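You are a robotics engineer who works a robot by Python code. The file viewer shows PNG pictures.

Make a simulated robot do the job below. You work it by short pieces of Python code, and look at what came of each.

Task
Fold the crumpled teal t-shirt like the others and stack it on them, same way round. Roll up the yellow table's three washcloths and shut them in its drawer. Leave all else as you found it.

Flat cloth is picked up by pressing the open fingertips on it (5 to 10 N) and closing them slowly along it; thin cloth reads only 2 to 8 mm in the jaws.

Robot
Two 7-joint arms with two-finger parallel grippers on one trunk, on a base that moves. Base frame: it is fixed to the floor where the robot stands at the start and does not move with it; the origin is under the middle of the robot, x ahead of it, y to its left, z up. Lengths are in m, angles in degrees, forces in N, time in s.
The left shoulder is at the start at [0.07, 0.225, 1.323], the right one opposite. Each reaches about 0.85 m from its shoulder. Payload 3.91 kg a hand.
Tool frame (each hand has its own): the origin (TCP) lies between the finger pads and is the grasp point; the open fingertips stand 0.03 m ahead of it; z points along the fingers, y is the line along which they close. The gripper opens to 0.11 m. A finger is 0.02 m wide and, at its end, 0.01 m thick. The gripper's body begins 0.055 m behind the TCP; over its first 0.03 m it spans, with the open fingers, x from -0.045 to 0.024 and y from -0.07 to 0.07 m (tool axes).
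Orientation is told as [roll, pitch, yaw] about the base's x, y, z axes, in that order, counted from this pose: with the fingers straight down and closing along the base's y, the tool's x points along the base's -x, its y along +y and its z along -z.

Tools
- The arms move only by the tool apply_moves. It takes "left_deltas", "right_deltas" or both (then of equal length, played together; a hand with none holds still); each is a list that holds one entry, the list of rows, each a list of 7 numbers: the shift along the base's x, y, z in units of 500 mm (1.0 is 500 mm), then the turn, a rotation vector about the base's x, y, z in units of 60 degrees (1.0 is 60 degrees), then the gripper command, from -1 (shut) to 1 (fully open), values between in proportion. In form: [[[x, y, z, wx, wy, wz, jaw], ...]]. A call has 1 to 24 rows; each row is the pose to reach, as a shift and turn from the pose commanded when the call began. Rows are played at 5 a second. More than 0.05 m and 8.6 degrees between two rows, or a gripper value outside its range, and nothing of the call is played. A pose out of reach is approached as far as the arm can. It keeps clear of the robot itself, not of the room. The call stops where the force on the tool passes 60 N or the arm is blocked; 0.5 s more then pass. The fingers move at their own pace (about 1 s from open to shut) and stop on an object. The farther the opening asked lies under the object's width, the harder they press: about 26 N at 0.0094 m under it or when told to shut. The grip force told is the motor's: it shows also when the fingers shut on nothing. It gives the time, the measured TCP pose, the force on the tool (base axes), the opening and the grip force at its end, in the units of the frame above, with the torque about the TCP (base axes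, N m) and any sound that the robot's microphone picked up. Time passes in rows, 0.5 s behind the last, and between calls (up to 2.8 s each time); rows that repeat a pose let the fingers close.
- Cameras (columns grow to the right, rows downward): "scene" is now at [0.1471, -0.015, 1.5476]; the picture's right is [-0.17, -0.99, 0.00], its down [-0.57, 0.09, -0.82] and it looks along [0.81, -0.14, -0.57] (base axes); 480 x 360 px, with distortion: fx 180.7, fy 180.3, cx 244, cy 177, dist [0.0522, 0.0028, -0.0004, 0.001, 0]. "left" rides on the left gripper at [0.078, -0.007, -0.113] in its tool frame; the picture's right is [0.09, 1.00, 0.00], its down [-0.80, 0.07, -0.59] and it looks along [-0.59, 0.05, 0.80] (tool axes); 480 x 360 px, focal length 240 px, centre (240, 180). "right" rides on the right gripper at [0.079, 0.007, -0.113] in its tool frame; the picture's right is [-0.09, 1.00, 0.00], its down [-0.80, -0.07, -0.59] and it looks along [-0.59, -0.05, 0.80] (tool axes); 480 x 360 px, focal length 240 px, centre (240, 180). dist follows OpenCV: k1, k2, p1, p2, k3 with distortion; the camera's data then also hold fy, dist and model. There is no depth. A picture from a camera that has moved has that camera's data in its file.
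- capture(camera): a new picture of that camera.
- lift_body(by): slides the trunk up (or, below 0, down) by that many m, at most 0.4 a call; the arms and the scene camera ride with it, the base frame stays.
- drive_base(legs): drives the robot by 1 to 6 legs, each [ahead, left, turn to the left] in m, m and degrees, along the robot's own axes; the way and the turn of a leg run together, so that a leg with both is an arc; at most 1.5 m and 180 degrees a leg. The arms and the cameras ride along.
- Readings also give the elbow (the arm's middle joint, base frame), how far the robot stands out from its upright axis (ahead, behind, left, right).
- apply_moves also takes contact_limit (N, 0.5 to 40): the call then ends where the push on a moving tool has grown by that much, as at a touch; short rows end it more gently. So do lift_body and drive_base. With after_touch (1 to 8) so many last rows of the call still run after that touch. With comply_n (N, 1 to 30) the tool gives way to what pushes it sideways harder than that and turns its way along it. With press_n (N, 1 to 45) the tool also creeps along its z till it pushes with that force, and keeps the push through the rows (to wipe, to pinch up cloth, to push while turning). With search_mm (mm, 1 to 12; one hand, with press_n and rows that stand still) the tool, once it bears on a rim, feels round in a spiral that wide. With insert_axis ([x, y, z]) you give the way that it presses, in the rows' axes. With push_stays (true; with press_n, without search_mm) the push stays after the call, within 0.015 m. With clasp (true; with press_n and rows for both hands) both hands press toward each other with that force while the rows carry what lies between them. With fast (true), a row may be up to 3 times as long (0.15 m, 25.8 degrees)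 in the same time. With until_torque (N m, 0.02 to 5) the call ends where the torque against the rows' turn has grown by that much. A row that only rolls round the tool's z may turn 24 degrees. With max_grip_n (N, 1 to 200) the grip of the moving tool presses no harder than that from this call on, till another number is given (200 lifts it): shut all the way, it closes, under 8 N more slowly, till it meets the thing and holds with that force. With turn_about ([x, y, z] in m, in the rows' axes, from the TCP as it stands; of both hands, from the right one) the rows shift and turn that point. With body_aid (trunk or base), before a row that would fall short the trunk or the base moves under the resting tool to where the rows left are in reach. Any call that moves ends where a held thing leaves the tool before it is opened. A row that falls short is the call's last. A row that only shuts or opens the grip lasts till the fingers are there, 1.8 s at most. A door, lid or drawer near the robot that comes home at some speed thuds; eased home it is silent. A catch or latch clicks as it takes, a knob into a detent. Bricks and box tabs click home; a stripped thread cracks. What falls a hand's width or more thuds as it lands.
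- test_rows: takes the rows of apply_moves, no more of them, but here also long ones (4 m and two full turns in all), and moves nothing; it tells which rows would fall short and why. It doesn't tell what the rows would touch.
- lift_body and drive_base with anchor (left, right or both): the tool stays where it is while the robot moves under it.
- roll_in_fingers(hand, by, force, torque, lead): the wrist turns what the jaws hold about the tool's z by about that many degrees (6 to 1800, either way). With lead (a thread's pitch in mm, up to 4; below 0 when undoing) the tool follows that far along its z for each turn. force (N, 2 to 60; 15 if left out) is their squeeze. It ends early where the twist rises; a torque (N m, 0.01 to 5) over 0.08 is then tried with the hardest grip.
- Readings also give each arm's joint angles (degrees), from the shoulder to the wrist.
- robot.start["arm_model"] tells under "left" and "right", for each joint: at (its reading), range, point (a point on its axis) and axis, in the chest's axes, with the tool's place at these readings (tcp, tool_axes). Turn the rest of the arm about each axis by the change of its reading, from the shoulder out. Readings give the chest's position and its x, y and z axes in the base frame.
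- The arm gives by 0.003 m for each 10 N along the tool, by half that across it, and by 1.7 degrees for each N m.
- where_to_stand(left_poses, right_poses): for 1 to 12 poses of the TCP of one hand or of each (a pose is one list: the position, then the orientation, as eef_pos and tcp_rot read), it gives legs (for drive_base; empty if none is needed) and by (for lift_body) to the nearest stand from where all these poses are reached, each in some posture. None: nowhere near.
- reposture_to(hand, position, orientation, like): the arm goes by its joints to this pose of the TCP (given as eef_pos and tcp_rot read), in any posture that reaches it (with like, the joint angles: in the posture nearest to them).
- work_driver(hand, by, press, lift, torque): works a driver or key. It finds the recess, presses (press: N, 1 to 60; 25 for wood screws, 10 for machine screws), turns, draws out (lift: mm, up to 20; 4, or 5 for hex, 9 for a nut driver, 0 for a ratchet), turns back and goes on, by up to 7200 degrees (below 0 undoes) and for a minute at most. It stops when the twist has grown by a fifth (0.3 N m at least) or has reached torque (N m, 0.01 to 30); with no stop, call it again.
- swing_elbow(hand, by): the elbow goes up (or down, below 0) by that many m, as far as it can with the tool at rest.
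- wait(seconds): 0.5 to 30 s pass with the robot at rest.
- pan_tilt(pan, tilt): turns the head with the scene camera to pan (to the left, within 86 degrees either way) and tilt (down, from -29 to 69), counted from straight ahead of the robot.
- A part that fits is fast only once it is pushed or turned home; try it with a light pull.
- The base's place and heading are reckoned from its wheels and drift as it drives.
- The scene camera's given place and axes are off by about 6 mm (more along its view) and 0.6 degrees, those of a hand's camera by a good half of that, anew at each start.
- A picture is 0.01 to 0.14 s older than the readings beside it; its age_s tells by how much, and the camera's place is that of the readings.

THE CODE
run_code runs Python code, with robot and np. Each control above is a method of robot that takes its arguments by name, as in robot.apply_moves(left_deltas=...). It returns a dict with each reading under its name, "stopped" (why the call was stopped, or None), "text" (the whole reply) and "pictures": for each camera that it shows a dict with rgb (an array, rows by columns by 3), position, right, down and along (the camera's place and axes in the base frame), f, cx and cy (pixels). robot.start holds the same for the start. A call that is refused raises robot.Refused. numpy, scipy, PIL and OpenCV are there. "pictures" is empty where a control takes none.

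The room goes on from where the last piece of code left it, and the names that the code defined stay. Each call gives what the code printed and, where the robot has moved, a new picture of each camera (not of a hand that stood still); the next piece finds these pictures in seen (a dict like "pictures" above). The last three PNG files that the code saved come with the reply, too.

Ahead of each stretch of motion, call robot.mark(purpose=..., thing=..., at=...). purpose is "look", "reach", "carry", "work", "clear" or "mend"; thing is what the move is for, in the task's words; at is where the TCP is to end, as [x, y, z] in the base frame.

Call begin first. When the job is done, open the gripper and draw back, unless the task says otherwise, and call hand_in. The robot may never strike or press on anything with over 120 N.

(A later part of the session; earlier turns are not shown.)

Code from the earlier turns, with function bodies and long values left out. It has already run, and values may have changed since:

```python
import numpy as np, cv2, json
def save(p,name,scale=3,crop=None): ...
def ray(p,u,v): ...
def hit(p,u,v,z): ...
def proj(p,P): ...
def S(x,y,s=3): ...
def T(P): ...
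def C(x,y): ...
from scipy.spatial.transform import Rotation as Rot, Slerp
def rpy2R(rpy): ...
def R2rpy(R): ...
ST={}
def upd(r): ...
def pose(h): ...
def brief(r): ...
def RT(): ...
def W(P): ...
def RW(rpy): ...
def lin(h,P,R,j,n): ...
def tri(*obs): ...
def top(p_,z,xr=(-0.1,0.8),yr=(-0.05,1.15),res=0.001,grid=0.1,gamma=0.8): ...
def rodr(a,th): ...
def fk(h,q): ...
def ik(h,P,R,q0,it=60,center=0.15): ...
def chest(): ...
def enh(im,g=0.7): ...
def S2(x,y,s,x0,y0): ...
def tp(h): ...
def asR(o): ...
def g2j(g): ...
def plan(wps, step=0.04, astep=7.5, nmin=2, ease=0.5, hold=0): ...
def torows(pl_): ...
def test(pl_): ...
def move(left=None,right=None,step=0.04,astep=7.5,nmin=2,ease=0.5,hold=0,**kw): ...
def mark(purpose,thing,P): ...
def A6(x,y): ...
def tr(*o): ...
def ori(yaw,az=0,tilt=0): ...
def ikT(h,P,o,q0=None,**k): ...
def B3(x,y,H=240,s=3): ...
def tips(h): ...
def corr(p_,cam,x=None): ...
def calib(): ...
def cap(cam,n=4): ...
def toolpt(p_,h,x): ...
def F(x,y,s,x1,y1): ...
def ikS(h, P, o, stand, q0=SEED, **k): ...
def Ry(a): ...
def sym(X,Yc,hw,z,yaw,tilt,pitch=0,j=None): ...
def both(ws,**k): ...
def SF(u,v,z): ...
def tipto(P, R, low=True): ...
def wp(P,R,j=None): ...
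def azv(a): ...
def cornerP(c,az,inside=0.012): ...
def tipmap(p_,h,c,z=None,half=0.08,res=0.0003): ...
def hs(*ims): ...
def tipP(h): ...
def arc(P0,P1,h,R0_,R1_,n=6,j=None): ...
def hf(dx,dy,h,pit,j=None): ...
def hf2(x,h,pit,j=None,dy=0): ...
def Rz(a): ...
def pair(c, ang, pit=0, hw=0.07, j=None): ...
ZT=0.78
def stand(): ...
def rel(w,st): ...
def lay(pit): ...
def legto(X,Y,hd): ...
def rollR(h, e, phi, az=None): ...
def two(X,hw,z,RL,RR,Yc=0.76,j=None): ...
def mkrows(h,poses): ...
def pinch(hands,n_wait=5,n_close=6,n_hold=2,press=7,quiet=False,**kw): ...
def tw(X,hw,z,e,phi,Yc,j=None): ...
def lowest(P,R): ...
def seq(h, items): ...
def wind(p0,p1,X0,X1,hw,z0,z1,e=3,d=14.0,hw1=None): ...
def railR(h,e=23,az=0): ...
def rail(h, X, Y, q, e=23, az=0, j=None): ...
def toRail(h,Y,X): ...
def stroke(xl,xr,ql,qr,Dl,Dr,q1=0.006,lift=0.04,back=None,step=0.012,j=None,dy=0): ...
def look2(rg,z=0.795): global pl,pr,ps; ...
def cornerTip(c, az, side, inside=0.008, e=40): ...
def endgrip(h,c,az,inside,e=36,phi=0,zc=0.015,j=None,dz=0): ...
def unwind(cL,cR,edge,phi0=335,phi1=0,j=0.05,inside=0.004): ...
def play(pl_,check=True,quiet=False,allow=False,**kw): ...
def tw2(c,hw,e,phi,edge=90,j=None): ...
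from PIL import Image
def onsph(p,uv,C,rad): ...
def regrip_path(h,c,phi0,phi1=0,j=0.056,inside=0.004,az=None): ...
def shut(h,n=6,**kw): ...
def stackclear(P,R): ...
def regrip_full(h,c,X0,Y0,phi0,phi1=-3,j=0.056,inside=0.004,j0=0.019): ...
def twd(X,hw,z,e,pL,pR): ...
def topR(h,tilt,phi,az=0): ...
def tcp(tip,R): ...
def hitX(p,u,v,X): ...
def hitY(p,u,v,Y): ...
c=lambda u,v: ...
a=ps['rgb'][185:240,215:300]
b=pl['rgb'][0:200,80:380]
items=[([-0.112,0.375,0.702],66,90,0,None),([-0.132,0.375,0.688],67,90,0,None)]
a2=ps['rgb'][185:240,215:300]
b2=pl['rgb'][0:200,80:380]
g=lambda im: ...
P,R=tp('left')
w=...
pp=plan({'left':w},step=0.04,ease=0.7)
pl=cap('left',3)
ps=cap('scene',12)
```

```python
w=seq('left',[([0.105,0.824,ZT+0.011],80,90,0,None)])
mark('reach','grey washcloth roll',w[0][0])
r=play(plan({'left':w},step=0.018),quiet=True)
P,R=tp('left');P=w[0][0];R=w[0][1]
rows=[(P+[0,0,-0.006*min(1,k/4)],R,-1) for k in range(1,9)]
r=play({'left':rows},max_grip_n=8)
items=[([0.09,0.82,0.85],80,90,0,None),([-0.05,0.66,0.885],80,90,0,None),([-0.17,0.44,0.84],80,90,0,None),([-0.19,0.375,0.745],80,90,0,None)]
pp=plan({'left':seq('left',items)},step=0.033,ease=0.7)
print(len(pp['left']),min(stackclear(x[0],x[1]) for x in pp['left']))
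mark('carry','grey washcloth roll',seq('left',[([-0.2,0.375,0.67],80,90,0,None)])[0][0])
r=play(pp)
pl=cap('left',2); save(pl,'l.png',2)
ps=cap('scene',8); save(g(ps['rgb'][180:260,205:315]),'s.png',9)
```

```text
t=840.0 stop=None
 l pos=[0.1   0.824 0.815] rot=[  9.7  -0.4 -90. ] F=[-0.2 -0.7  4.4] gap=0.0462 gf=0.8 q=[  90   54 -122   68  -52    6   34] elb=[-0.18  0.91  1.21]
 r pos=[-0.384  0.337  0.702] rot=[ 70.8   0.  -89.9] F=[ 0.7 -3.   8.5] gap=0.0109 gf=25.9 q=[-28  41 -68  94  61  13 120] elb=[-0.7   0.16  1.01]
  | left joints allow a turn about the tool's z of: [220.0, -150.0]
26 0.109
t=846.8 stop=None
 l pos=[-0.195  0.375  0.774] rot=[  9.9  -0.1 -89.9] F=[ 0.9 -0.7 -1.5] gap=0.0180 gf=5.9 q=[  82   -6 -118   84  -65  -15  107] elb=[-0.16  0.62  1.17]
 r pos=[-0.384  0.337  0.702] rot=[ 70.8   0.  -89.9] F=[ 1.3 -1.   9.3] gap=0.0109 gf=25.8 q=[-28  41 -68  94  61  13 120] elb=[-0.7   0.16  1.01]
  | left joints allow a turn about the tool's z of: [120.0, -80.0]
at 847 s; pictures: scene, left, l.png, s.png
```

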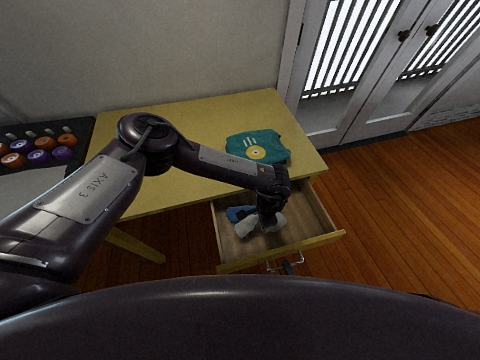

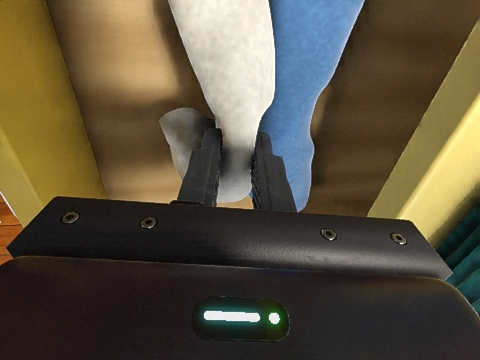

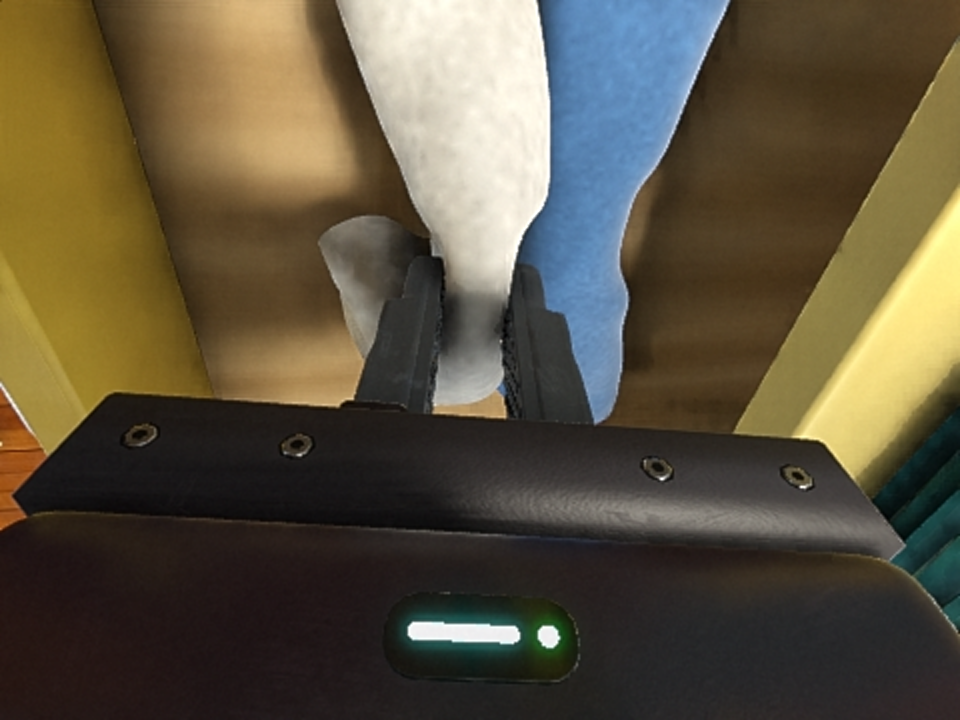

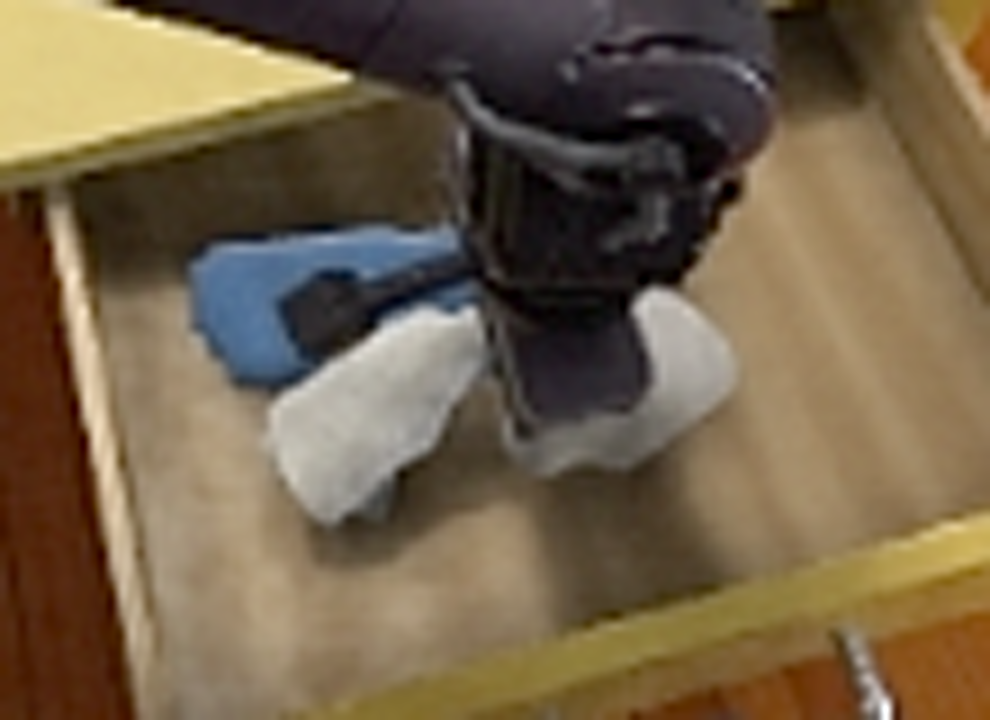

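```python
for uv in((545,475),(510,445),(630,468)): print(uv); tr((ps,(205+uv[0]/9,180+uv[1]/9)),(pl,(160,121.5)))
for uv in((268,430),(330,525),(375,515),(735,370)): print(uv,[np.round(T(hit(ps,205+uv[0]/9,180+uv[1]/9,z)),3) for z in(0.68,0.71)])
```

```text
(545, 475)
[-0.242  0.369  0.701] [0.0001, 0.0001]
(510, 445)
[-0.237  0.386  0.74 ] [0.0003, 0.0003]
(630, 468)
[-0.243  0.333  0.652] [0.0143, 0.0143]
(268, 430) [array([-0.183,  0.48 ,  0.68 ]), array([-0.194,  0.481,  0.71 ])]
(330, 525) [array([-0.232,  0.464,  0.68 ]), array([-0.24 ,  0.466,  0.71 ])]
(375, 515) [array([-0.233,  0.443,  0.68 ]), array([-0.241,  0.446,  0.71 ])]
(735, 370) [array([-0.214,  0.263,  0.68 ]), array([-0.223,  0.273,  0.71 ])]
at 847 s; pictures: none, as the robot has not moved
```

```python
ps=cap('scene',20);pl=cap('left',8)
im=ps['rgb'][200:250,228:296].astype(float)
im=np.clip((im-10)/150.,0,1)**0.9*255
im=cv2.resize(im.astype(np.uint8),None,fx=18,fy=18,interpolation=cv2.INTER_LANCZOS4);Image.fromarray(im).save('s.png')
im=pl['rgb'][70:220,140:320].astype(float);im=np.clip(im/230.,0,1)**0.8*255
Image.fromarray(cv2.resize(im.astype(np.uint8),None,fx=6,fy=6,interpolation=cv2.INTER_LANCZOS4)).save('l.png')
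for uv in((160,121.5),(185,108),(213,119),(180,180),(235,201),(215,200)):
    print(uv,[np.round(T(hit(pl,*uv,z)),3) for z in(0.665,0.70,0.73)])
```

```text
(160, 121.5) [array([-0.247,  0.353,  0.665]), array([-0.242,  0.368,  0.7  ]), array([-0.238,  0.382,  0.73 ])]
(185, 108) [array([-0.224,  0.366,  0.665]), array([-0.223,  0.38 ,  0.7  ]), array([-0.222,  0.391,  0.73 ])]
(213, 119) [array([-0.198,  0.356,  0.665]), array([-0.202,  0.371,  0.7  ]), array([-0.204,  0.384,  0.73 ])]
(180, 180) [array([-0.233,  0.285,  0.665]), array([-0.23 ,  0.312,  0.7  ]), array([-0.228,  0.334,  0.73 ])]
(235, 201) [array([-0.169,  0.25 ,  0.665]), array([-0.177,  0.282,  0.7  ]), array([-0.184,  0.31 ,  0.73 ])]
(215, 200) [array([-0.193,  0.254,  0.665]), array([-0.197,  0.285,  0.7  ]), array([-0.201,  0.312,  0.73 ])]
at 847 s; pictures: s.png, l.png
```

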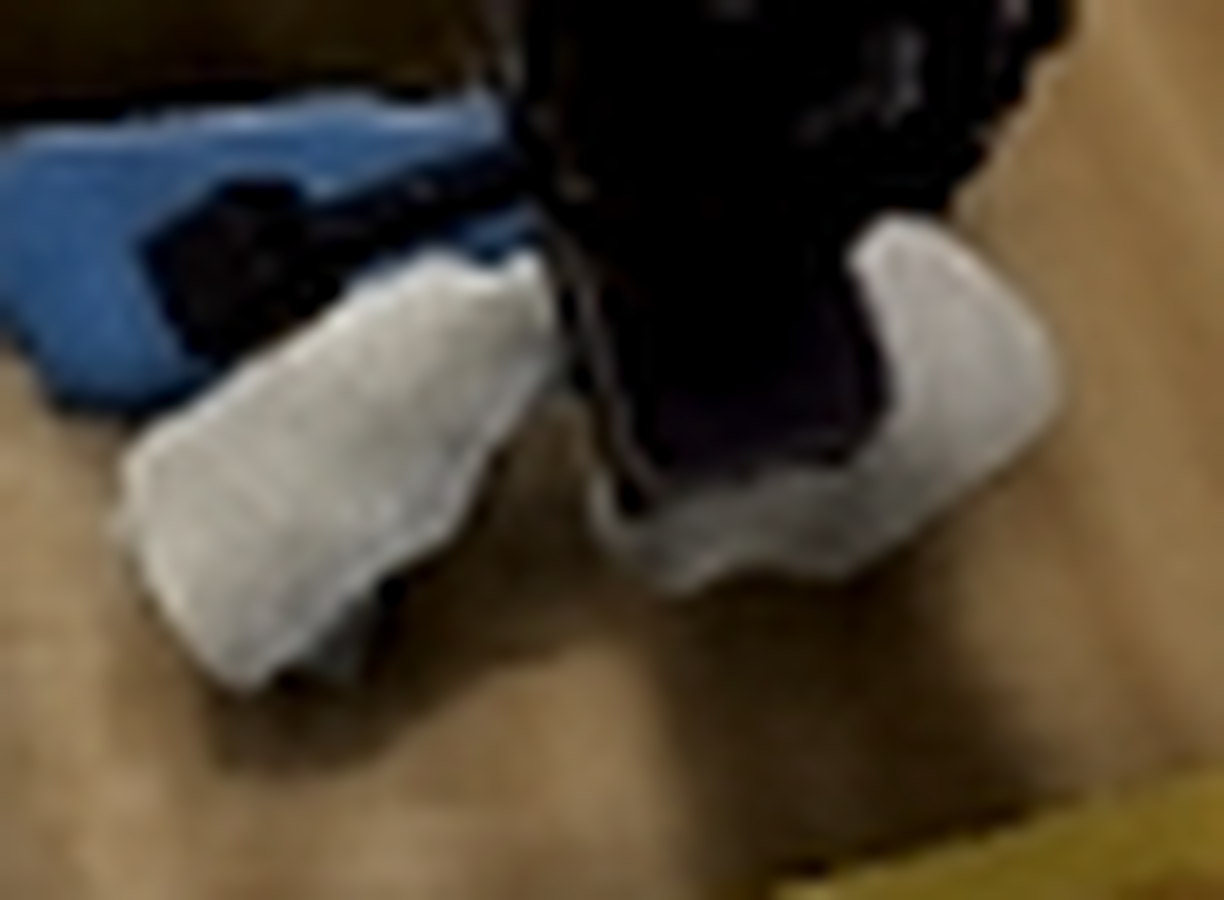

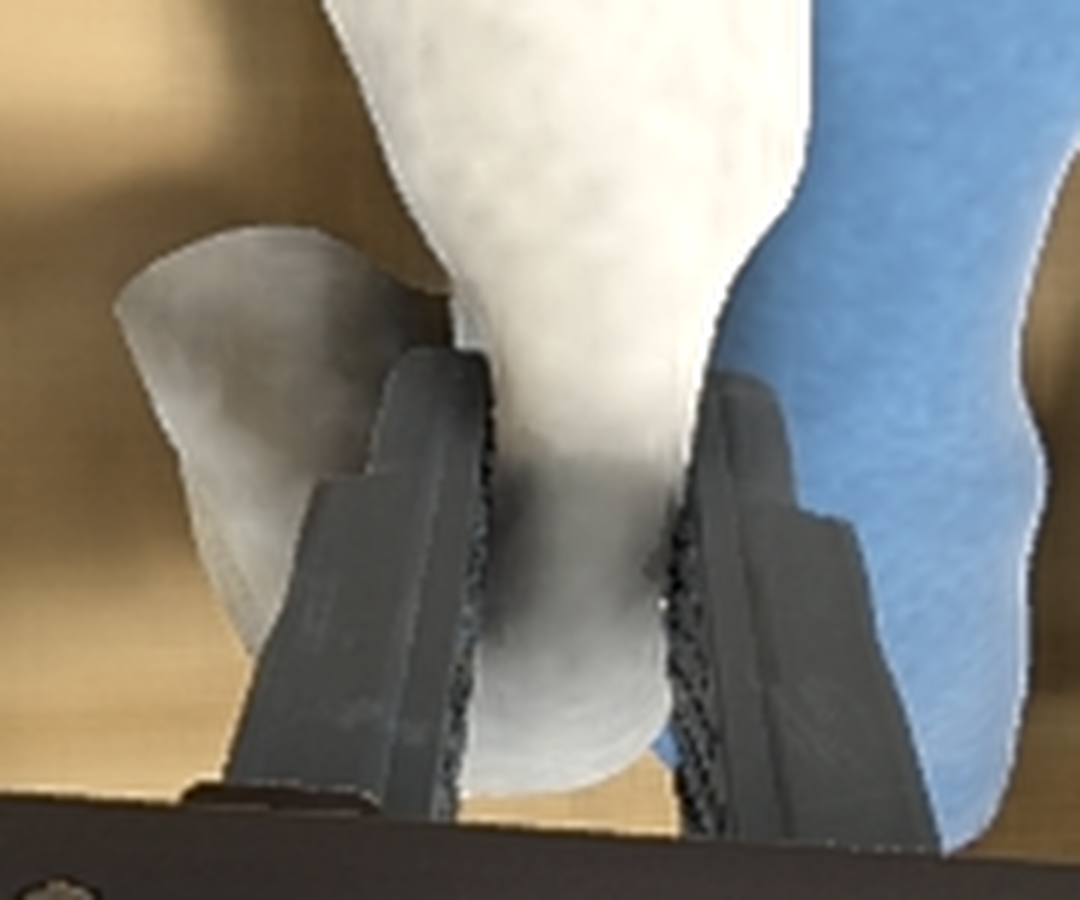

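```python
w=seq('left',[([-0.19,0.375,0.79],82,90,0,None)])
mark('mend','grey washcloth roll',w[0][0])
r=play(plan({'left':w},step=0.015),quiet=True)
ps0,pl0=ps,pl
ps=cap('scene',16);pl=cap('left',6)
def big(ps,box=(222,195,302,255),f=15):
    im=ps['rgb'][box[1]:box[3],box[0]:box[2]].astype(float);im=np.clip((im-10)/150.,0,1)**0.9*255
    return Image.fromarray(cv2.resize(im.astype(np.uint8),None,fx=f,fy=f,interpolation=cv2.INTER_LANCZOS4))
big(ps).save('s.png')
im=pl['rgb'][0:220,120:340].astype(float);im=np.clip(im/230.,0,1)**0.8*255
Image.fromarray(cv2.resize(im.astype(np.uint8),None,fx=4,fy=4,interpolation=cv2.INTER_LANCZOS4)).save('l.png')
```

```text
at 849 s; pictures: scene, left, s.png, l.png
```

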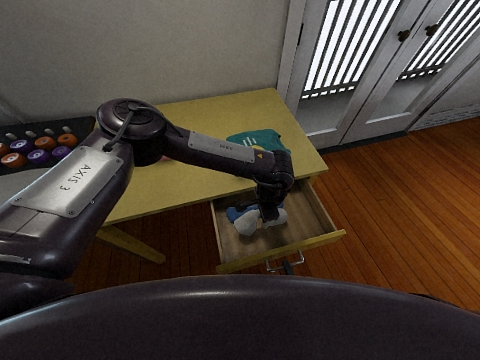

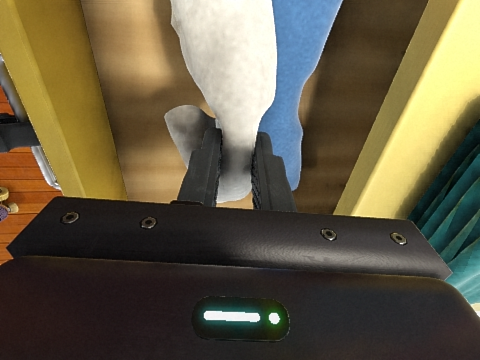

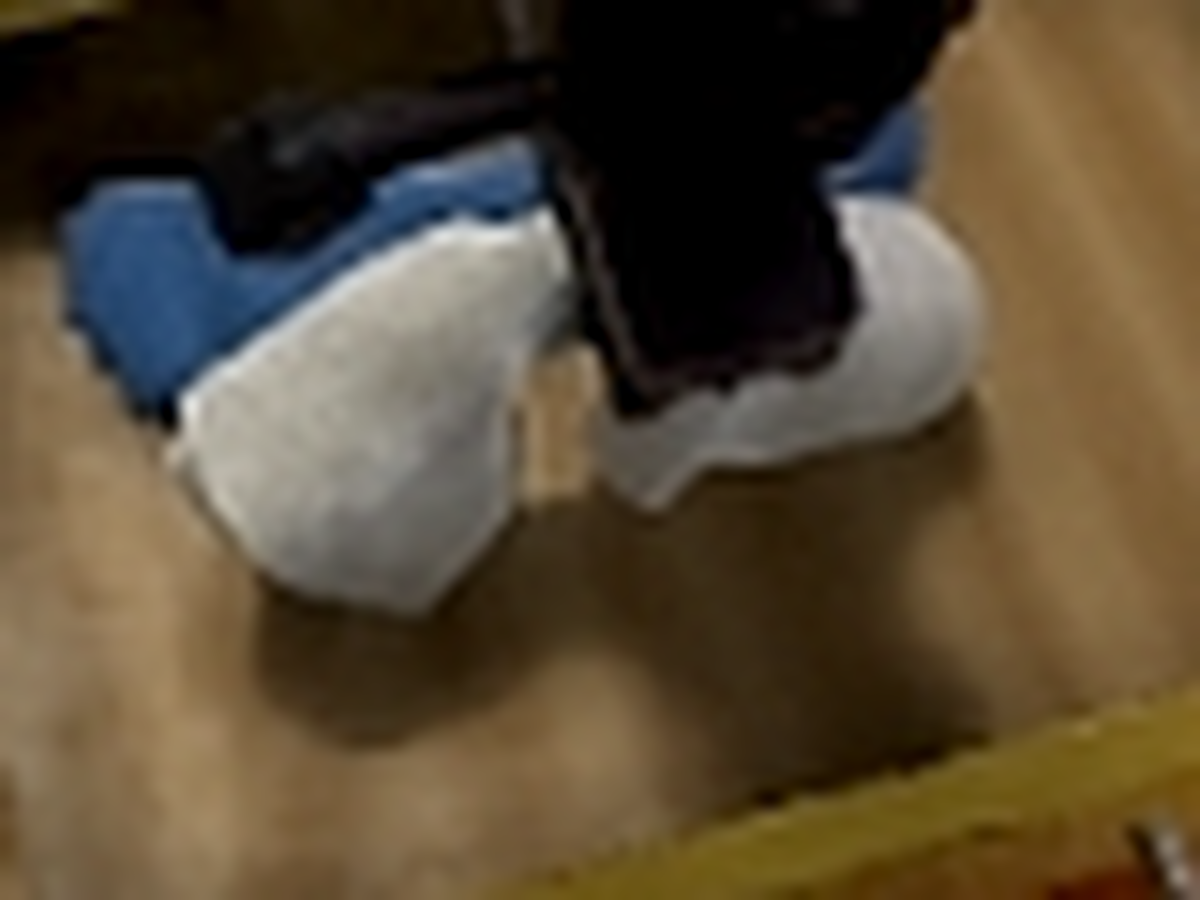

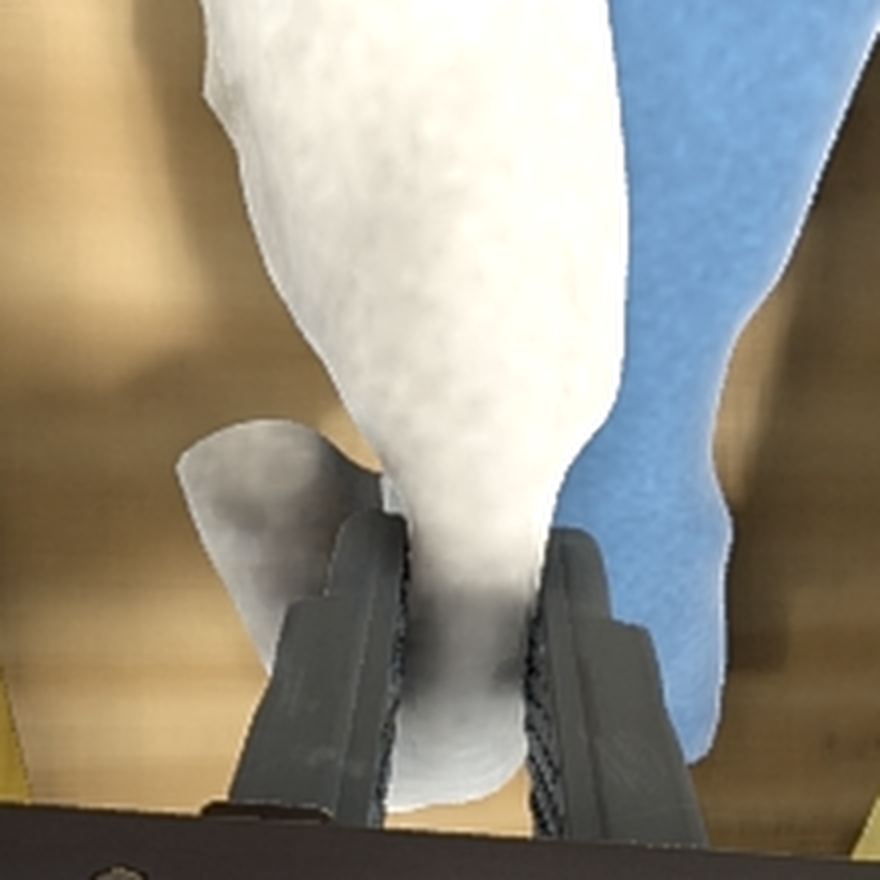

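```python
def leanR(tilt,lam,yaw=0): return Rz(yaw)@Rot.from_euler('x',-lam,degrees=True).as_matrix()@topR('left',tilt,90)
def lw(tip,tilt,lam,j=None,yaw=0):
    R=leanR(tilt,lam,yaw);return (tcp(tip,R),R,j)
BOX={'front':((-0.339,0.09,0.645),(-0.316,0.575,0.753)),'left':((-0.32,0.543,0.645),(0.1,0.56,0.745)),'right':((-0.32,0.11,0.645),(0.1,0.127,0.745)),'top':((-0.068,0,0.752),(0.6,1.05,0.78))}
def dclear(P,R,gap=0.02):
    pts=[(np.array([x,y,z]),0) for x in(-0.045,-0.01,0.024) for y in np.linspace(-0.07,0.07,8) for z in(-0.055,-0.085)]+[(np.array([0.085,0,-0.113]),0.025)]+[(np.array([0,0,-z]),0.05) for z in(0.12,0.16,0.2)]
    pts+=[(np.array([x,s*(gap/2+t),z]),0) for x in(-.01,.01) for s in(-1,1) for z,t in((0.03,0.01),(0.0,0.016),(-0.03,0.02))]
    o={}
    for k,(lo,hi) in BOX.items():
        o[k]=round(float(min(np.linalg.norm(np.maximum(0,np.maximum(np.array(lo)-(P+R@q),(P+R@q)-np.array(hi))))-rad for q,rad in pts)),3)
    return o
def dmin(pp,gap=0.02):
    a=[dclear(x[0],x[1],gap) for x in pp['left']];return {k:min(x[k] for x in a) for k in BOX}
w=[lw((-0.185,0.39,0.81),6,25),lw((-0.203,0.355,0.775),3,26),lw((-0.222,0.335,0.738),0,25)]
w2=[lw((-0.24,0.328,0.702),-6,17),lw((-0.247,0.325,0.674),-9,6)]
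pp=plan({'left':w+w2},step=0.015);print(len(pp['left']),test(pp),dmin(pp))
tr((ps,(265.7,229)),(pl,(164.5,116.3)))
```

```text
19 every row is in reach {'front': 0.018, 'left': 0.087, 'right': 0.161, 'top': 0.087}
[-0.241  0.372  0.744] [0.0002, 0.0002]
at 849 s; pictures: scene
```

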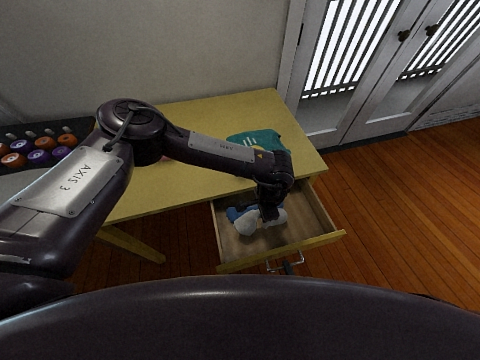

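```python
pp=plan({'left':w},step=0.018)
mark('carry','grey washcloth roll',w2[-1][0])
r=play(pp,quiet=True)
ps=cap('scene',12);pl=cap('left',4)
big(ps,(215,195,315,265),12).save('s.png')
save(pl,'l.png',2)
```

```text
at 852 s; pictures: scene, left, s.png, l.png
```

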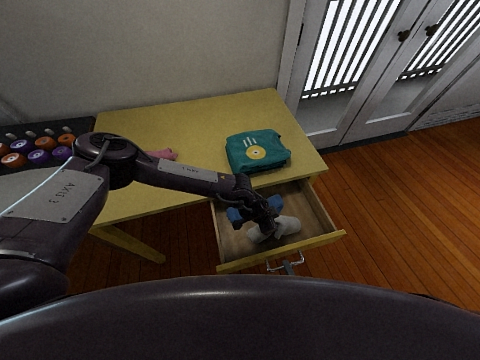

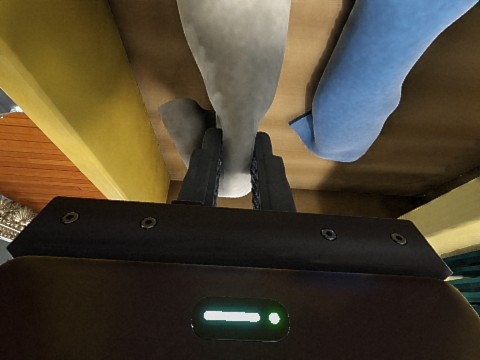

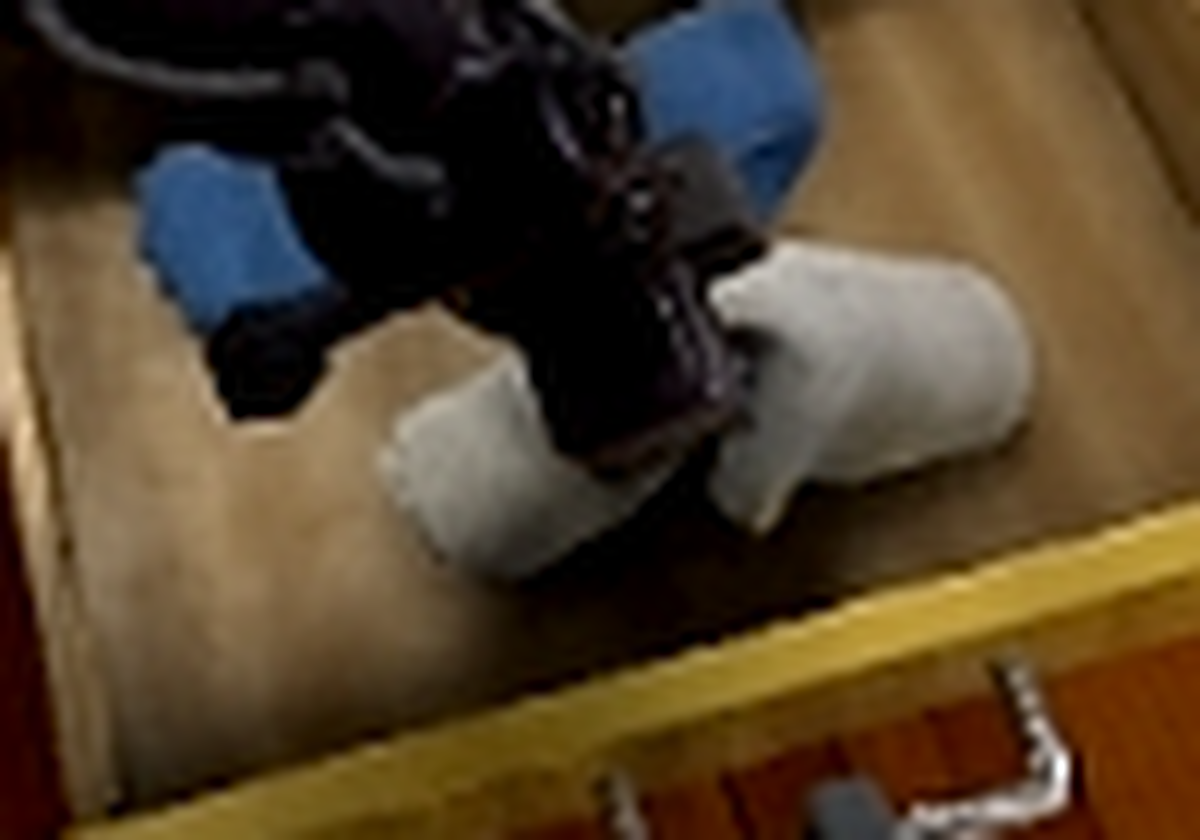

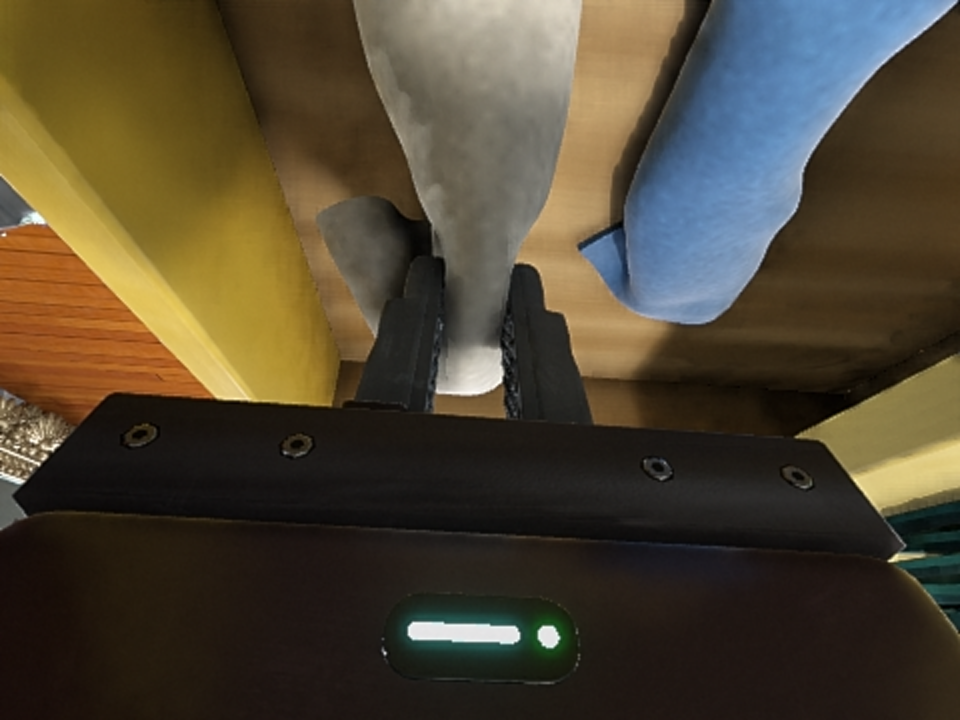

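```python
w2=[lw((-0.243,0.331,0.708),-7,18),lw((-0.258,0.336,0.688),-12,9),lw((-0.258,0.341,0.674),-12,3)]
pp=plan({'left':w2},step=0.012);print(len(pp['left']),test(pp),dmin(pp))
r=play(pp)
ps=cap('scene',12);pl=cap('left',4)
big(ps,(215,195,315,265),12).save('s.png')
save(pl,'l.png',2)
```

```text
7 every row is in reach {'front': 0.019, 'left': 0.087, 'right': 0.173, 'top': 0.089}
t=854.2 stop=None
 l pos=[-0.251  0.342  0.705] rot=[-12.5  -2.9 -90.1] F=[-0.   0.8  2.2] gap=0.0177 gf=6.9 q=[  69  -10 -118   65  -56    4   92] elb=[-0.19  0.6   1.11]
 r pos=[-0.384  0.337  0.702] rot=[ 70.8   0.  -89.9] F=[ 0.7 -1.3  9. ] gap=0.0109 gf=26.0 q=[-28  41 -68  94  61  13 120] elb=[-0.7   0.16  1.01]
  | left joints allow a turn about the tool's z of: [100.0, -120.0]
at 854 s; pictures: scene, left, s.png, l.png
```

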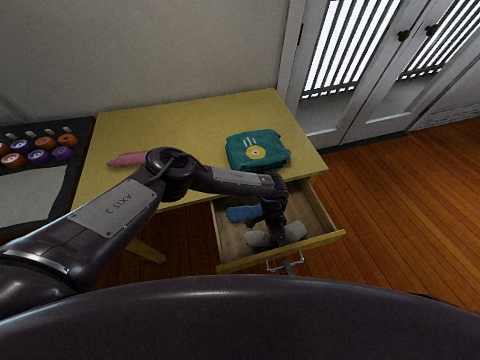

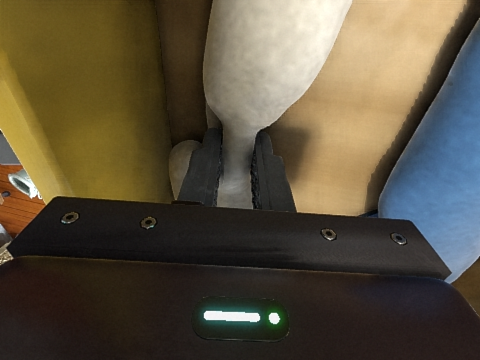

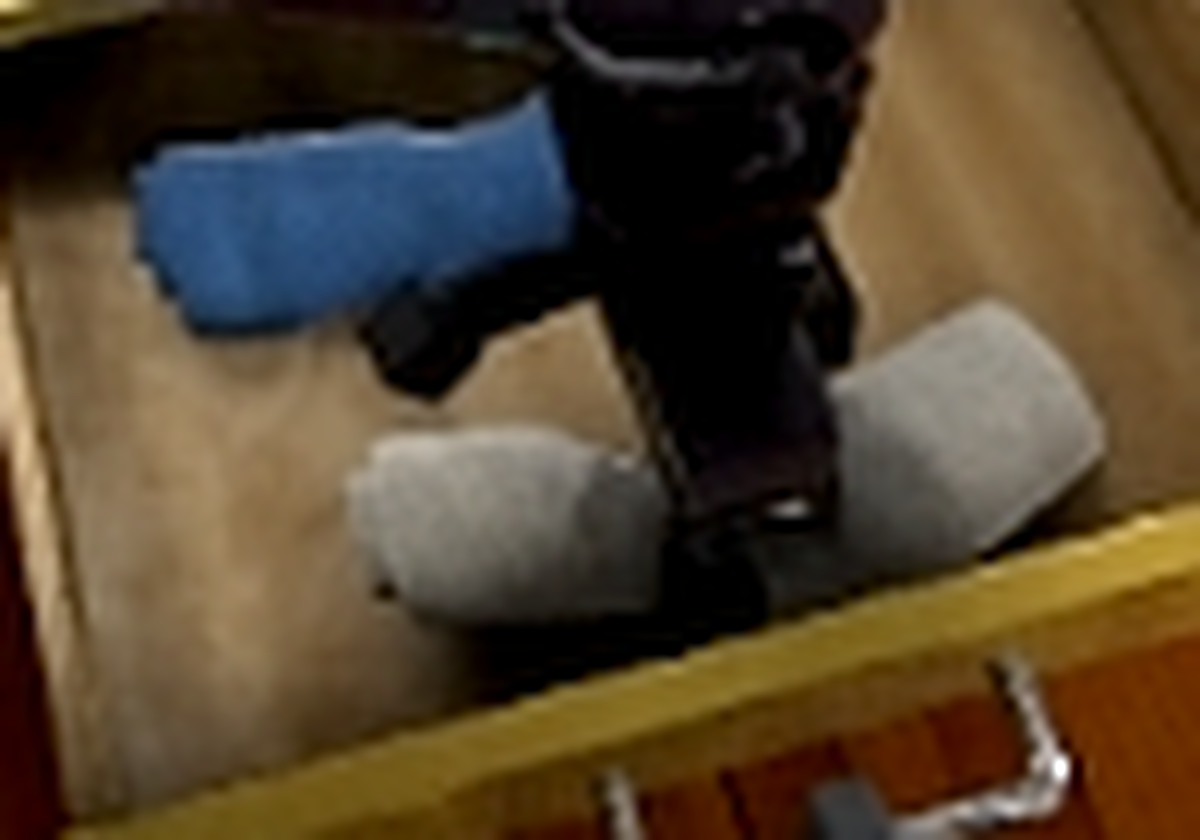

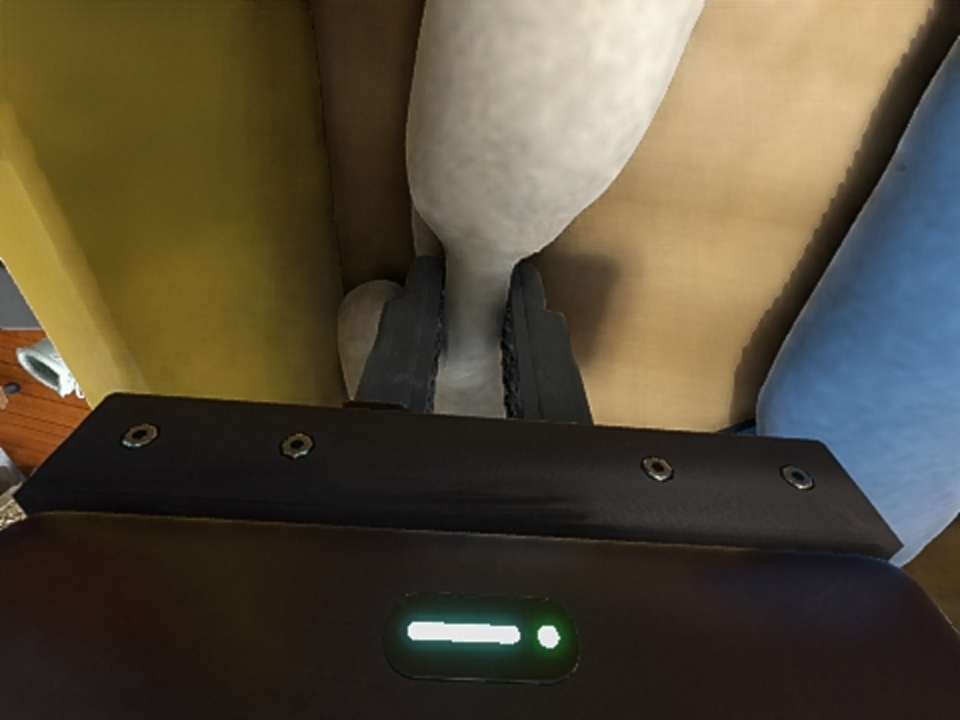

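```python
w3=[lw((-0.225,0.35,0.676),-16,2),lw((-0.192,0.358,0.675),-18,0)]
pp=plan({'left':w3},step=0.014);print(len(pp['left']),test(pp),dmin(pp,0.055))
mark('carry','grey washcloth roll',w3[-1][0])
r=play(pp)
ps=cap('scene',12);pl=cap('left',4)
big(ps,(215,190,315,260),12).save('s.png')
save(pl,'l.png',2)
```

```text
6 every row is in reach {'front': 0.027, 'left': 0.095, 'right': 0.174, 'top': 0.022}
t=855.6 stop=None
 l pos=[-0.183  0.358  0.703] rot=[-18.1   0.  -89.8] F=[-1.   1.5  2. ] gap=0.0177 gf=7.0 q=[  70  -13 -121   45  -61   21   80] elb=[-0.2   0.59  1.11]
 r pos=[-0.384  0.337  0.702] rot=[ 70.8   0.  -89.9] F=[ 1.4 -0.7  9.3] gap=0.0109 gf=26.2 q=[-28  41 -68  94  61  13 120] elb=[-0.7   0.16  1.01]
  | left joints allow a turn about the tool's z of: [270.0, -120.0]
at 856 s; pictures: scene, left, s.png, l.png
```

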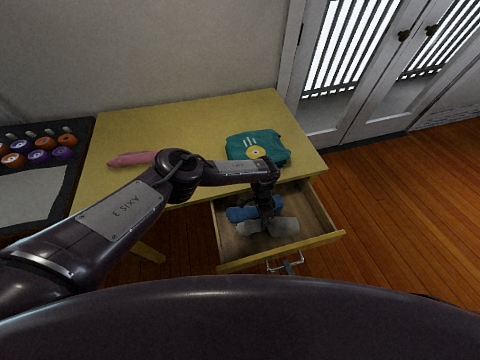

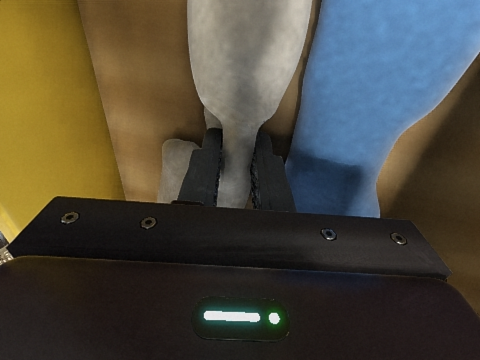

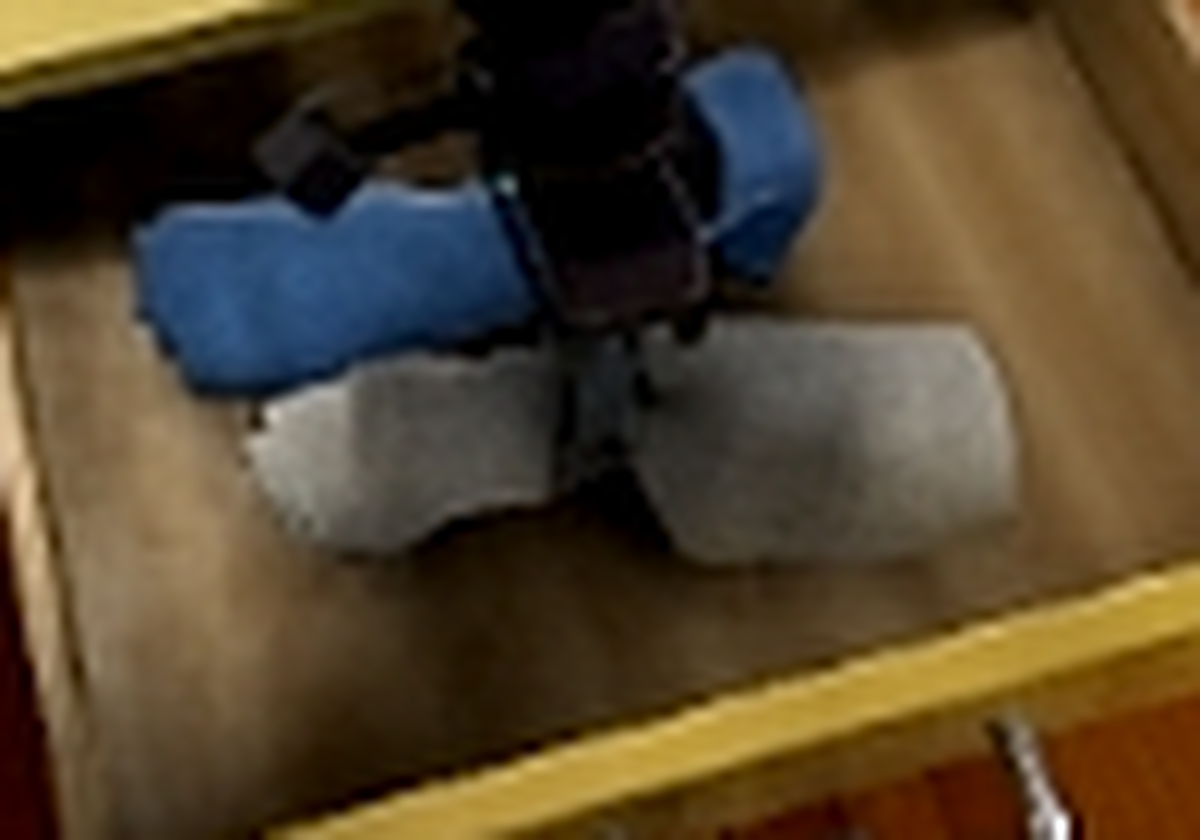

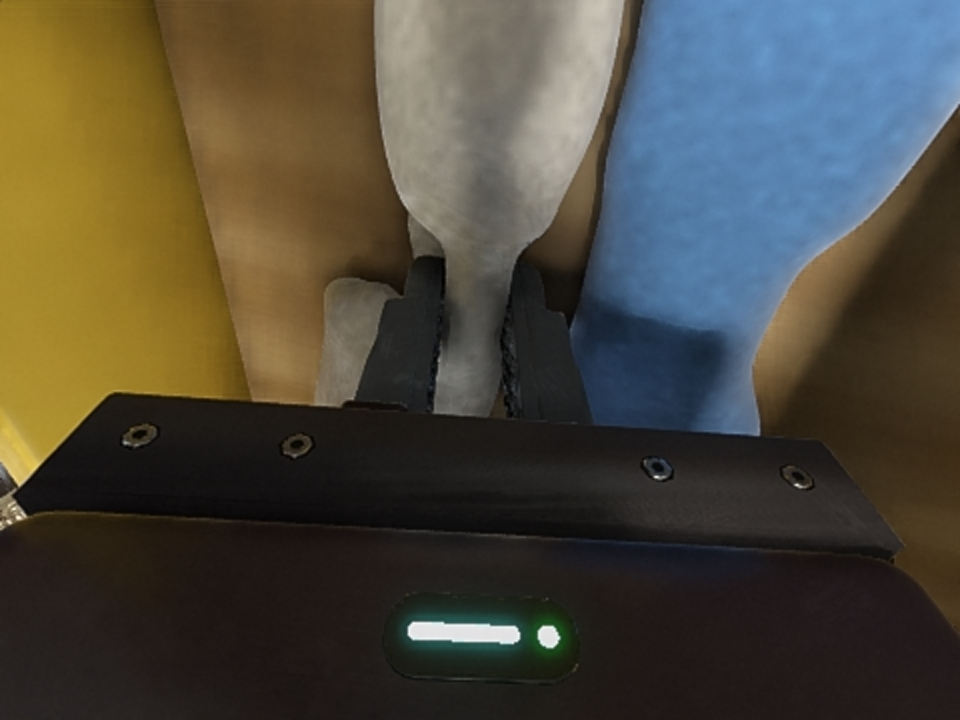

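```python
P,R=tp('left')
mark('clear','grey washcloth roll',P+[0,0.02,0.1])
r=play({'left':[(P+[0,0,0.001*k],R,g2j(j)) for k,j in enumerate((0.03,0.043,0.054,0.054))]},quiet=True)
w=[lw((-0.185,0.36,0.705),-14,0),lw((-0.18,0.385,0.80),0,6)]
pp=plan({'left':w},step=0.03);print(dmin(pp,0.055))
r=play(pp)
ps=cap('scene',12);pl=cap('left',4)
big(ps,(215,190,315,260),12).save('s.png')
save(pl,'l.png',3,crop=(60,0,400,220))
```

```text
{'front': 0.093, 'left': 0.108, 'right': 0.188, 'top': 0.022}
t=859.1 stop=None
 l pos=[-0.18   0.389  0.83 ] rot=[  0.2  -6.3 -90. ] F=[-1.4  1.2  0.5] gap=0.0541 gf=0.1 q=[  86    7 -111   93  -63   -6  100] elb=[-0.14  0.68  1.2 ]
 r pos=[-0.384  0.337  0.702] rot=[ 70.8   0.1 -89.8] F=[ 0.6 -1.5  8.9] gap=0.0109 gf=26.4 q=[-27  41 -68  93  61  14 121] elb=[-0.7   0.16  1.01]
  | left joints allow a turn about the tool's z of: [300.0, -80.0]
at 859 s; pictures: scene, left, s.png, l.png
```

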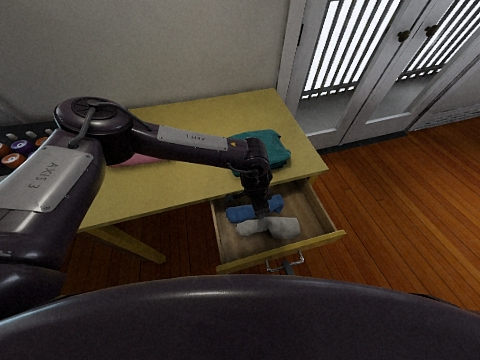

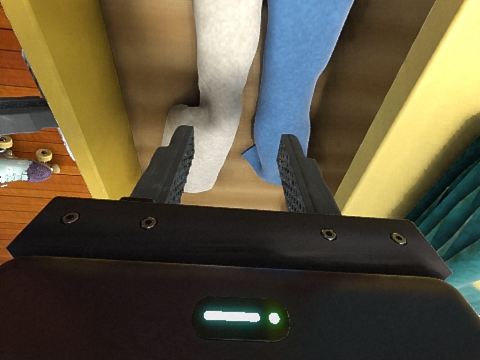

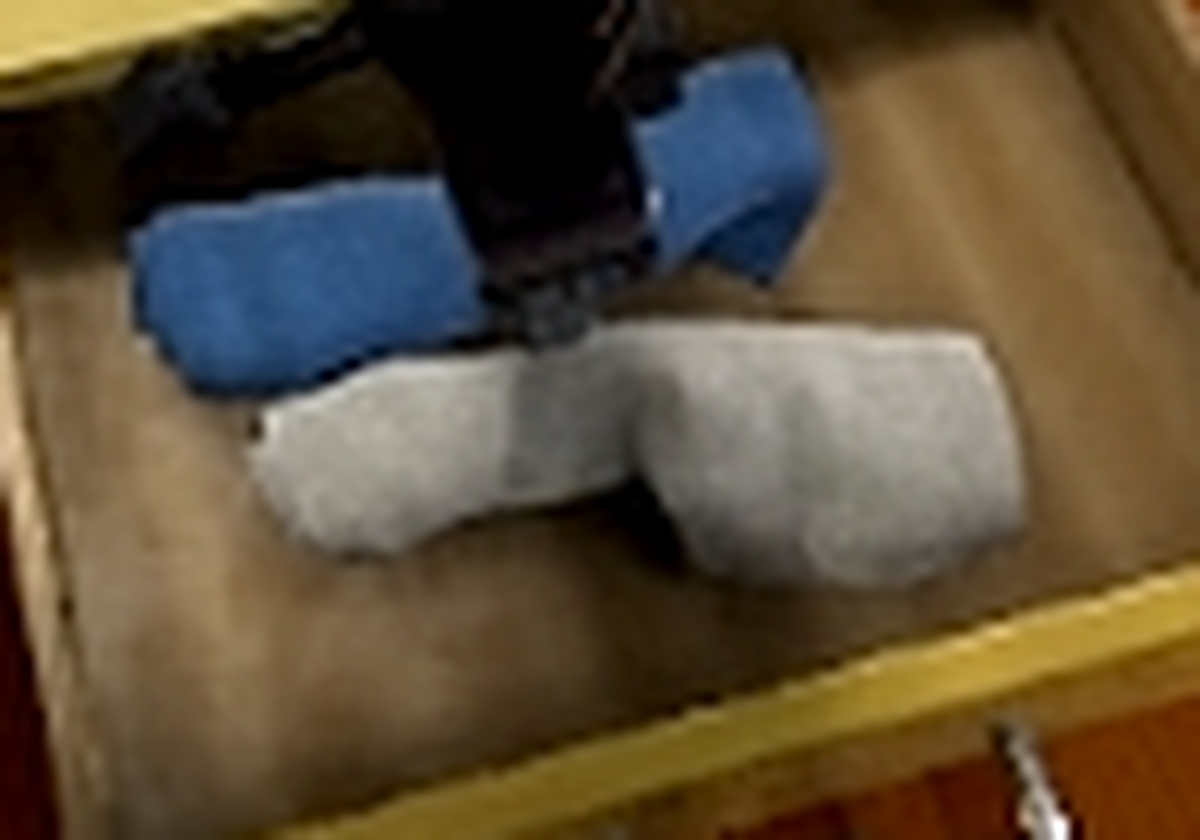

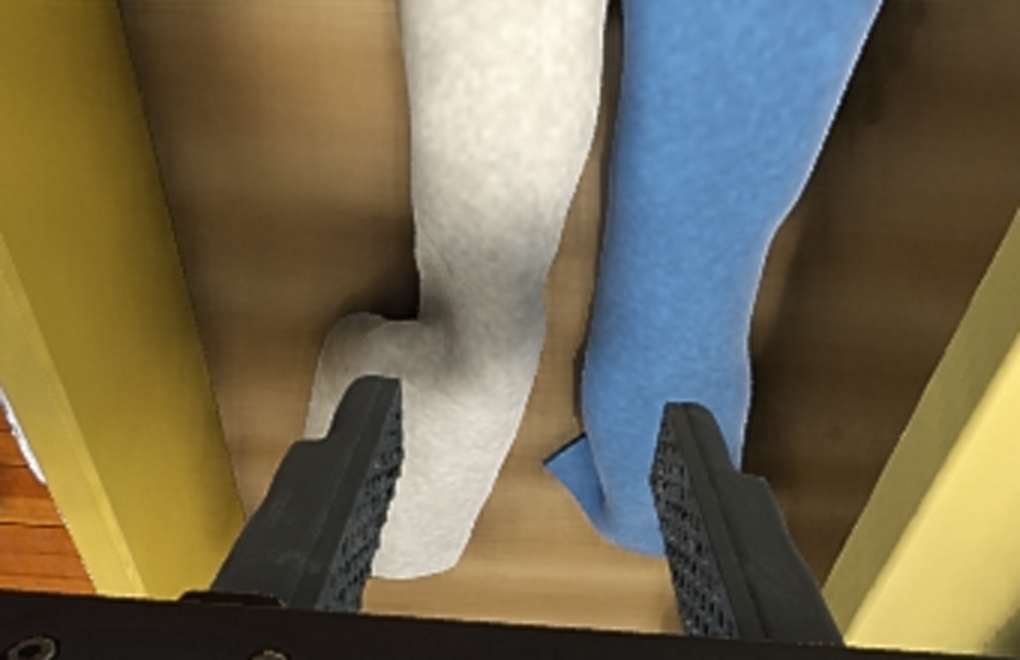

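```python
Image.fromarray(top(dict(ps,rgb=g(ps['rgb'])),0.678,(-0.35,0.0),(0.08,0.6),0.0005,0.05,gamma=1)).save('d.png')
Image.fromarray(top(pl,0.678,(-0.35,0.0),(0.08,0.6),0.0005,0.05,gamma=0.8)).save('d2.png')
def gR(h,tilt,lean,yaw=0):
    # top grasp across a roll lying along Y; camera outward; lean>0: wrist outward
    s=1 if h=='left' else -1
    return Rz(yaw)@Rot.from_euler('x',-s*lean,degrees=True).as_matrix()@rollR(h,90-tilt,90,0)
def gw(h,tip,tilt,lean,j=None,yaw=0):
    R=gR(h,tilt,lean,yaw);return (tcp(tip,R),R,j)
def pose(w): return [float(x) for x in W(w[0])]+[float(x) for x in R2rpy(RT()@w[1])]
for Xp in(-0.27,-0.13):
    o=robot.where_to_stand(left_poses=[pose(gw('left',(0.2,0.885,0.79),40,5)),pose(gw('left',(Xp,0.46,0.675),0,12))],right_poses=[pose(gw('right',(0.188,0.715,0.79),40,15)),pose(gw('right',(Xp,0.29,0.675),0,5))])
    print(o['text'])
```

```text
legs: [[0.075, 0.15, 0.0]]
by: -0.2
legs: [[0.225, 0.15, 0.0]]
by: 0.0
at 859 s; pictures: scene, d.png, d2.png
```

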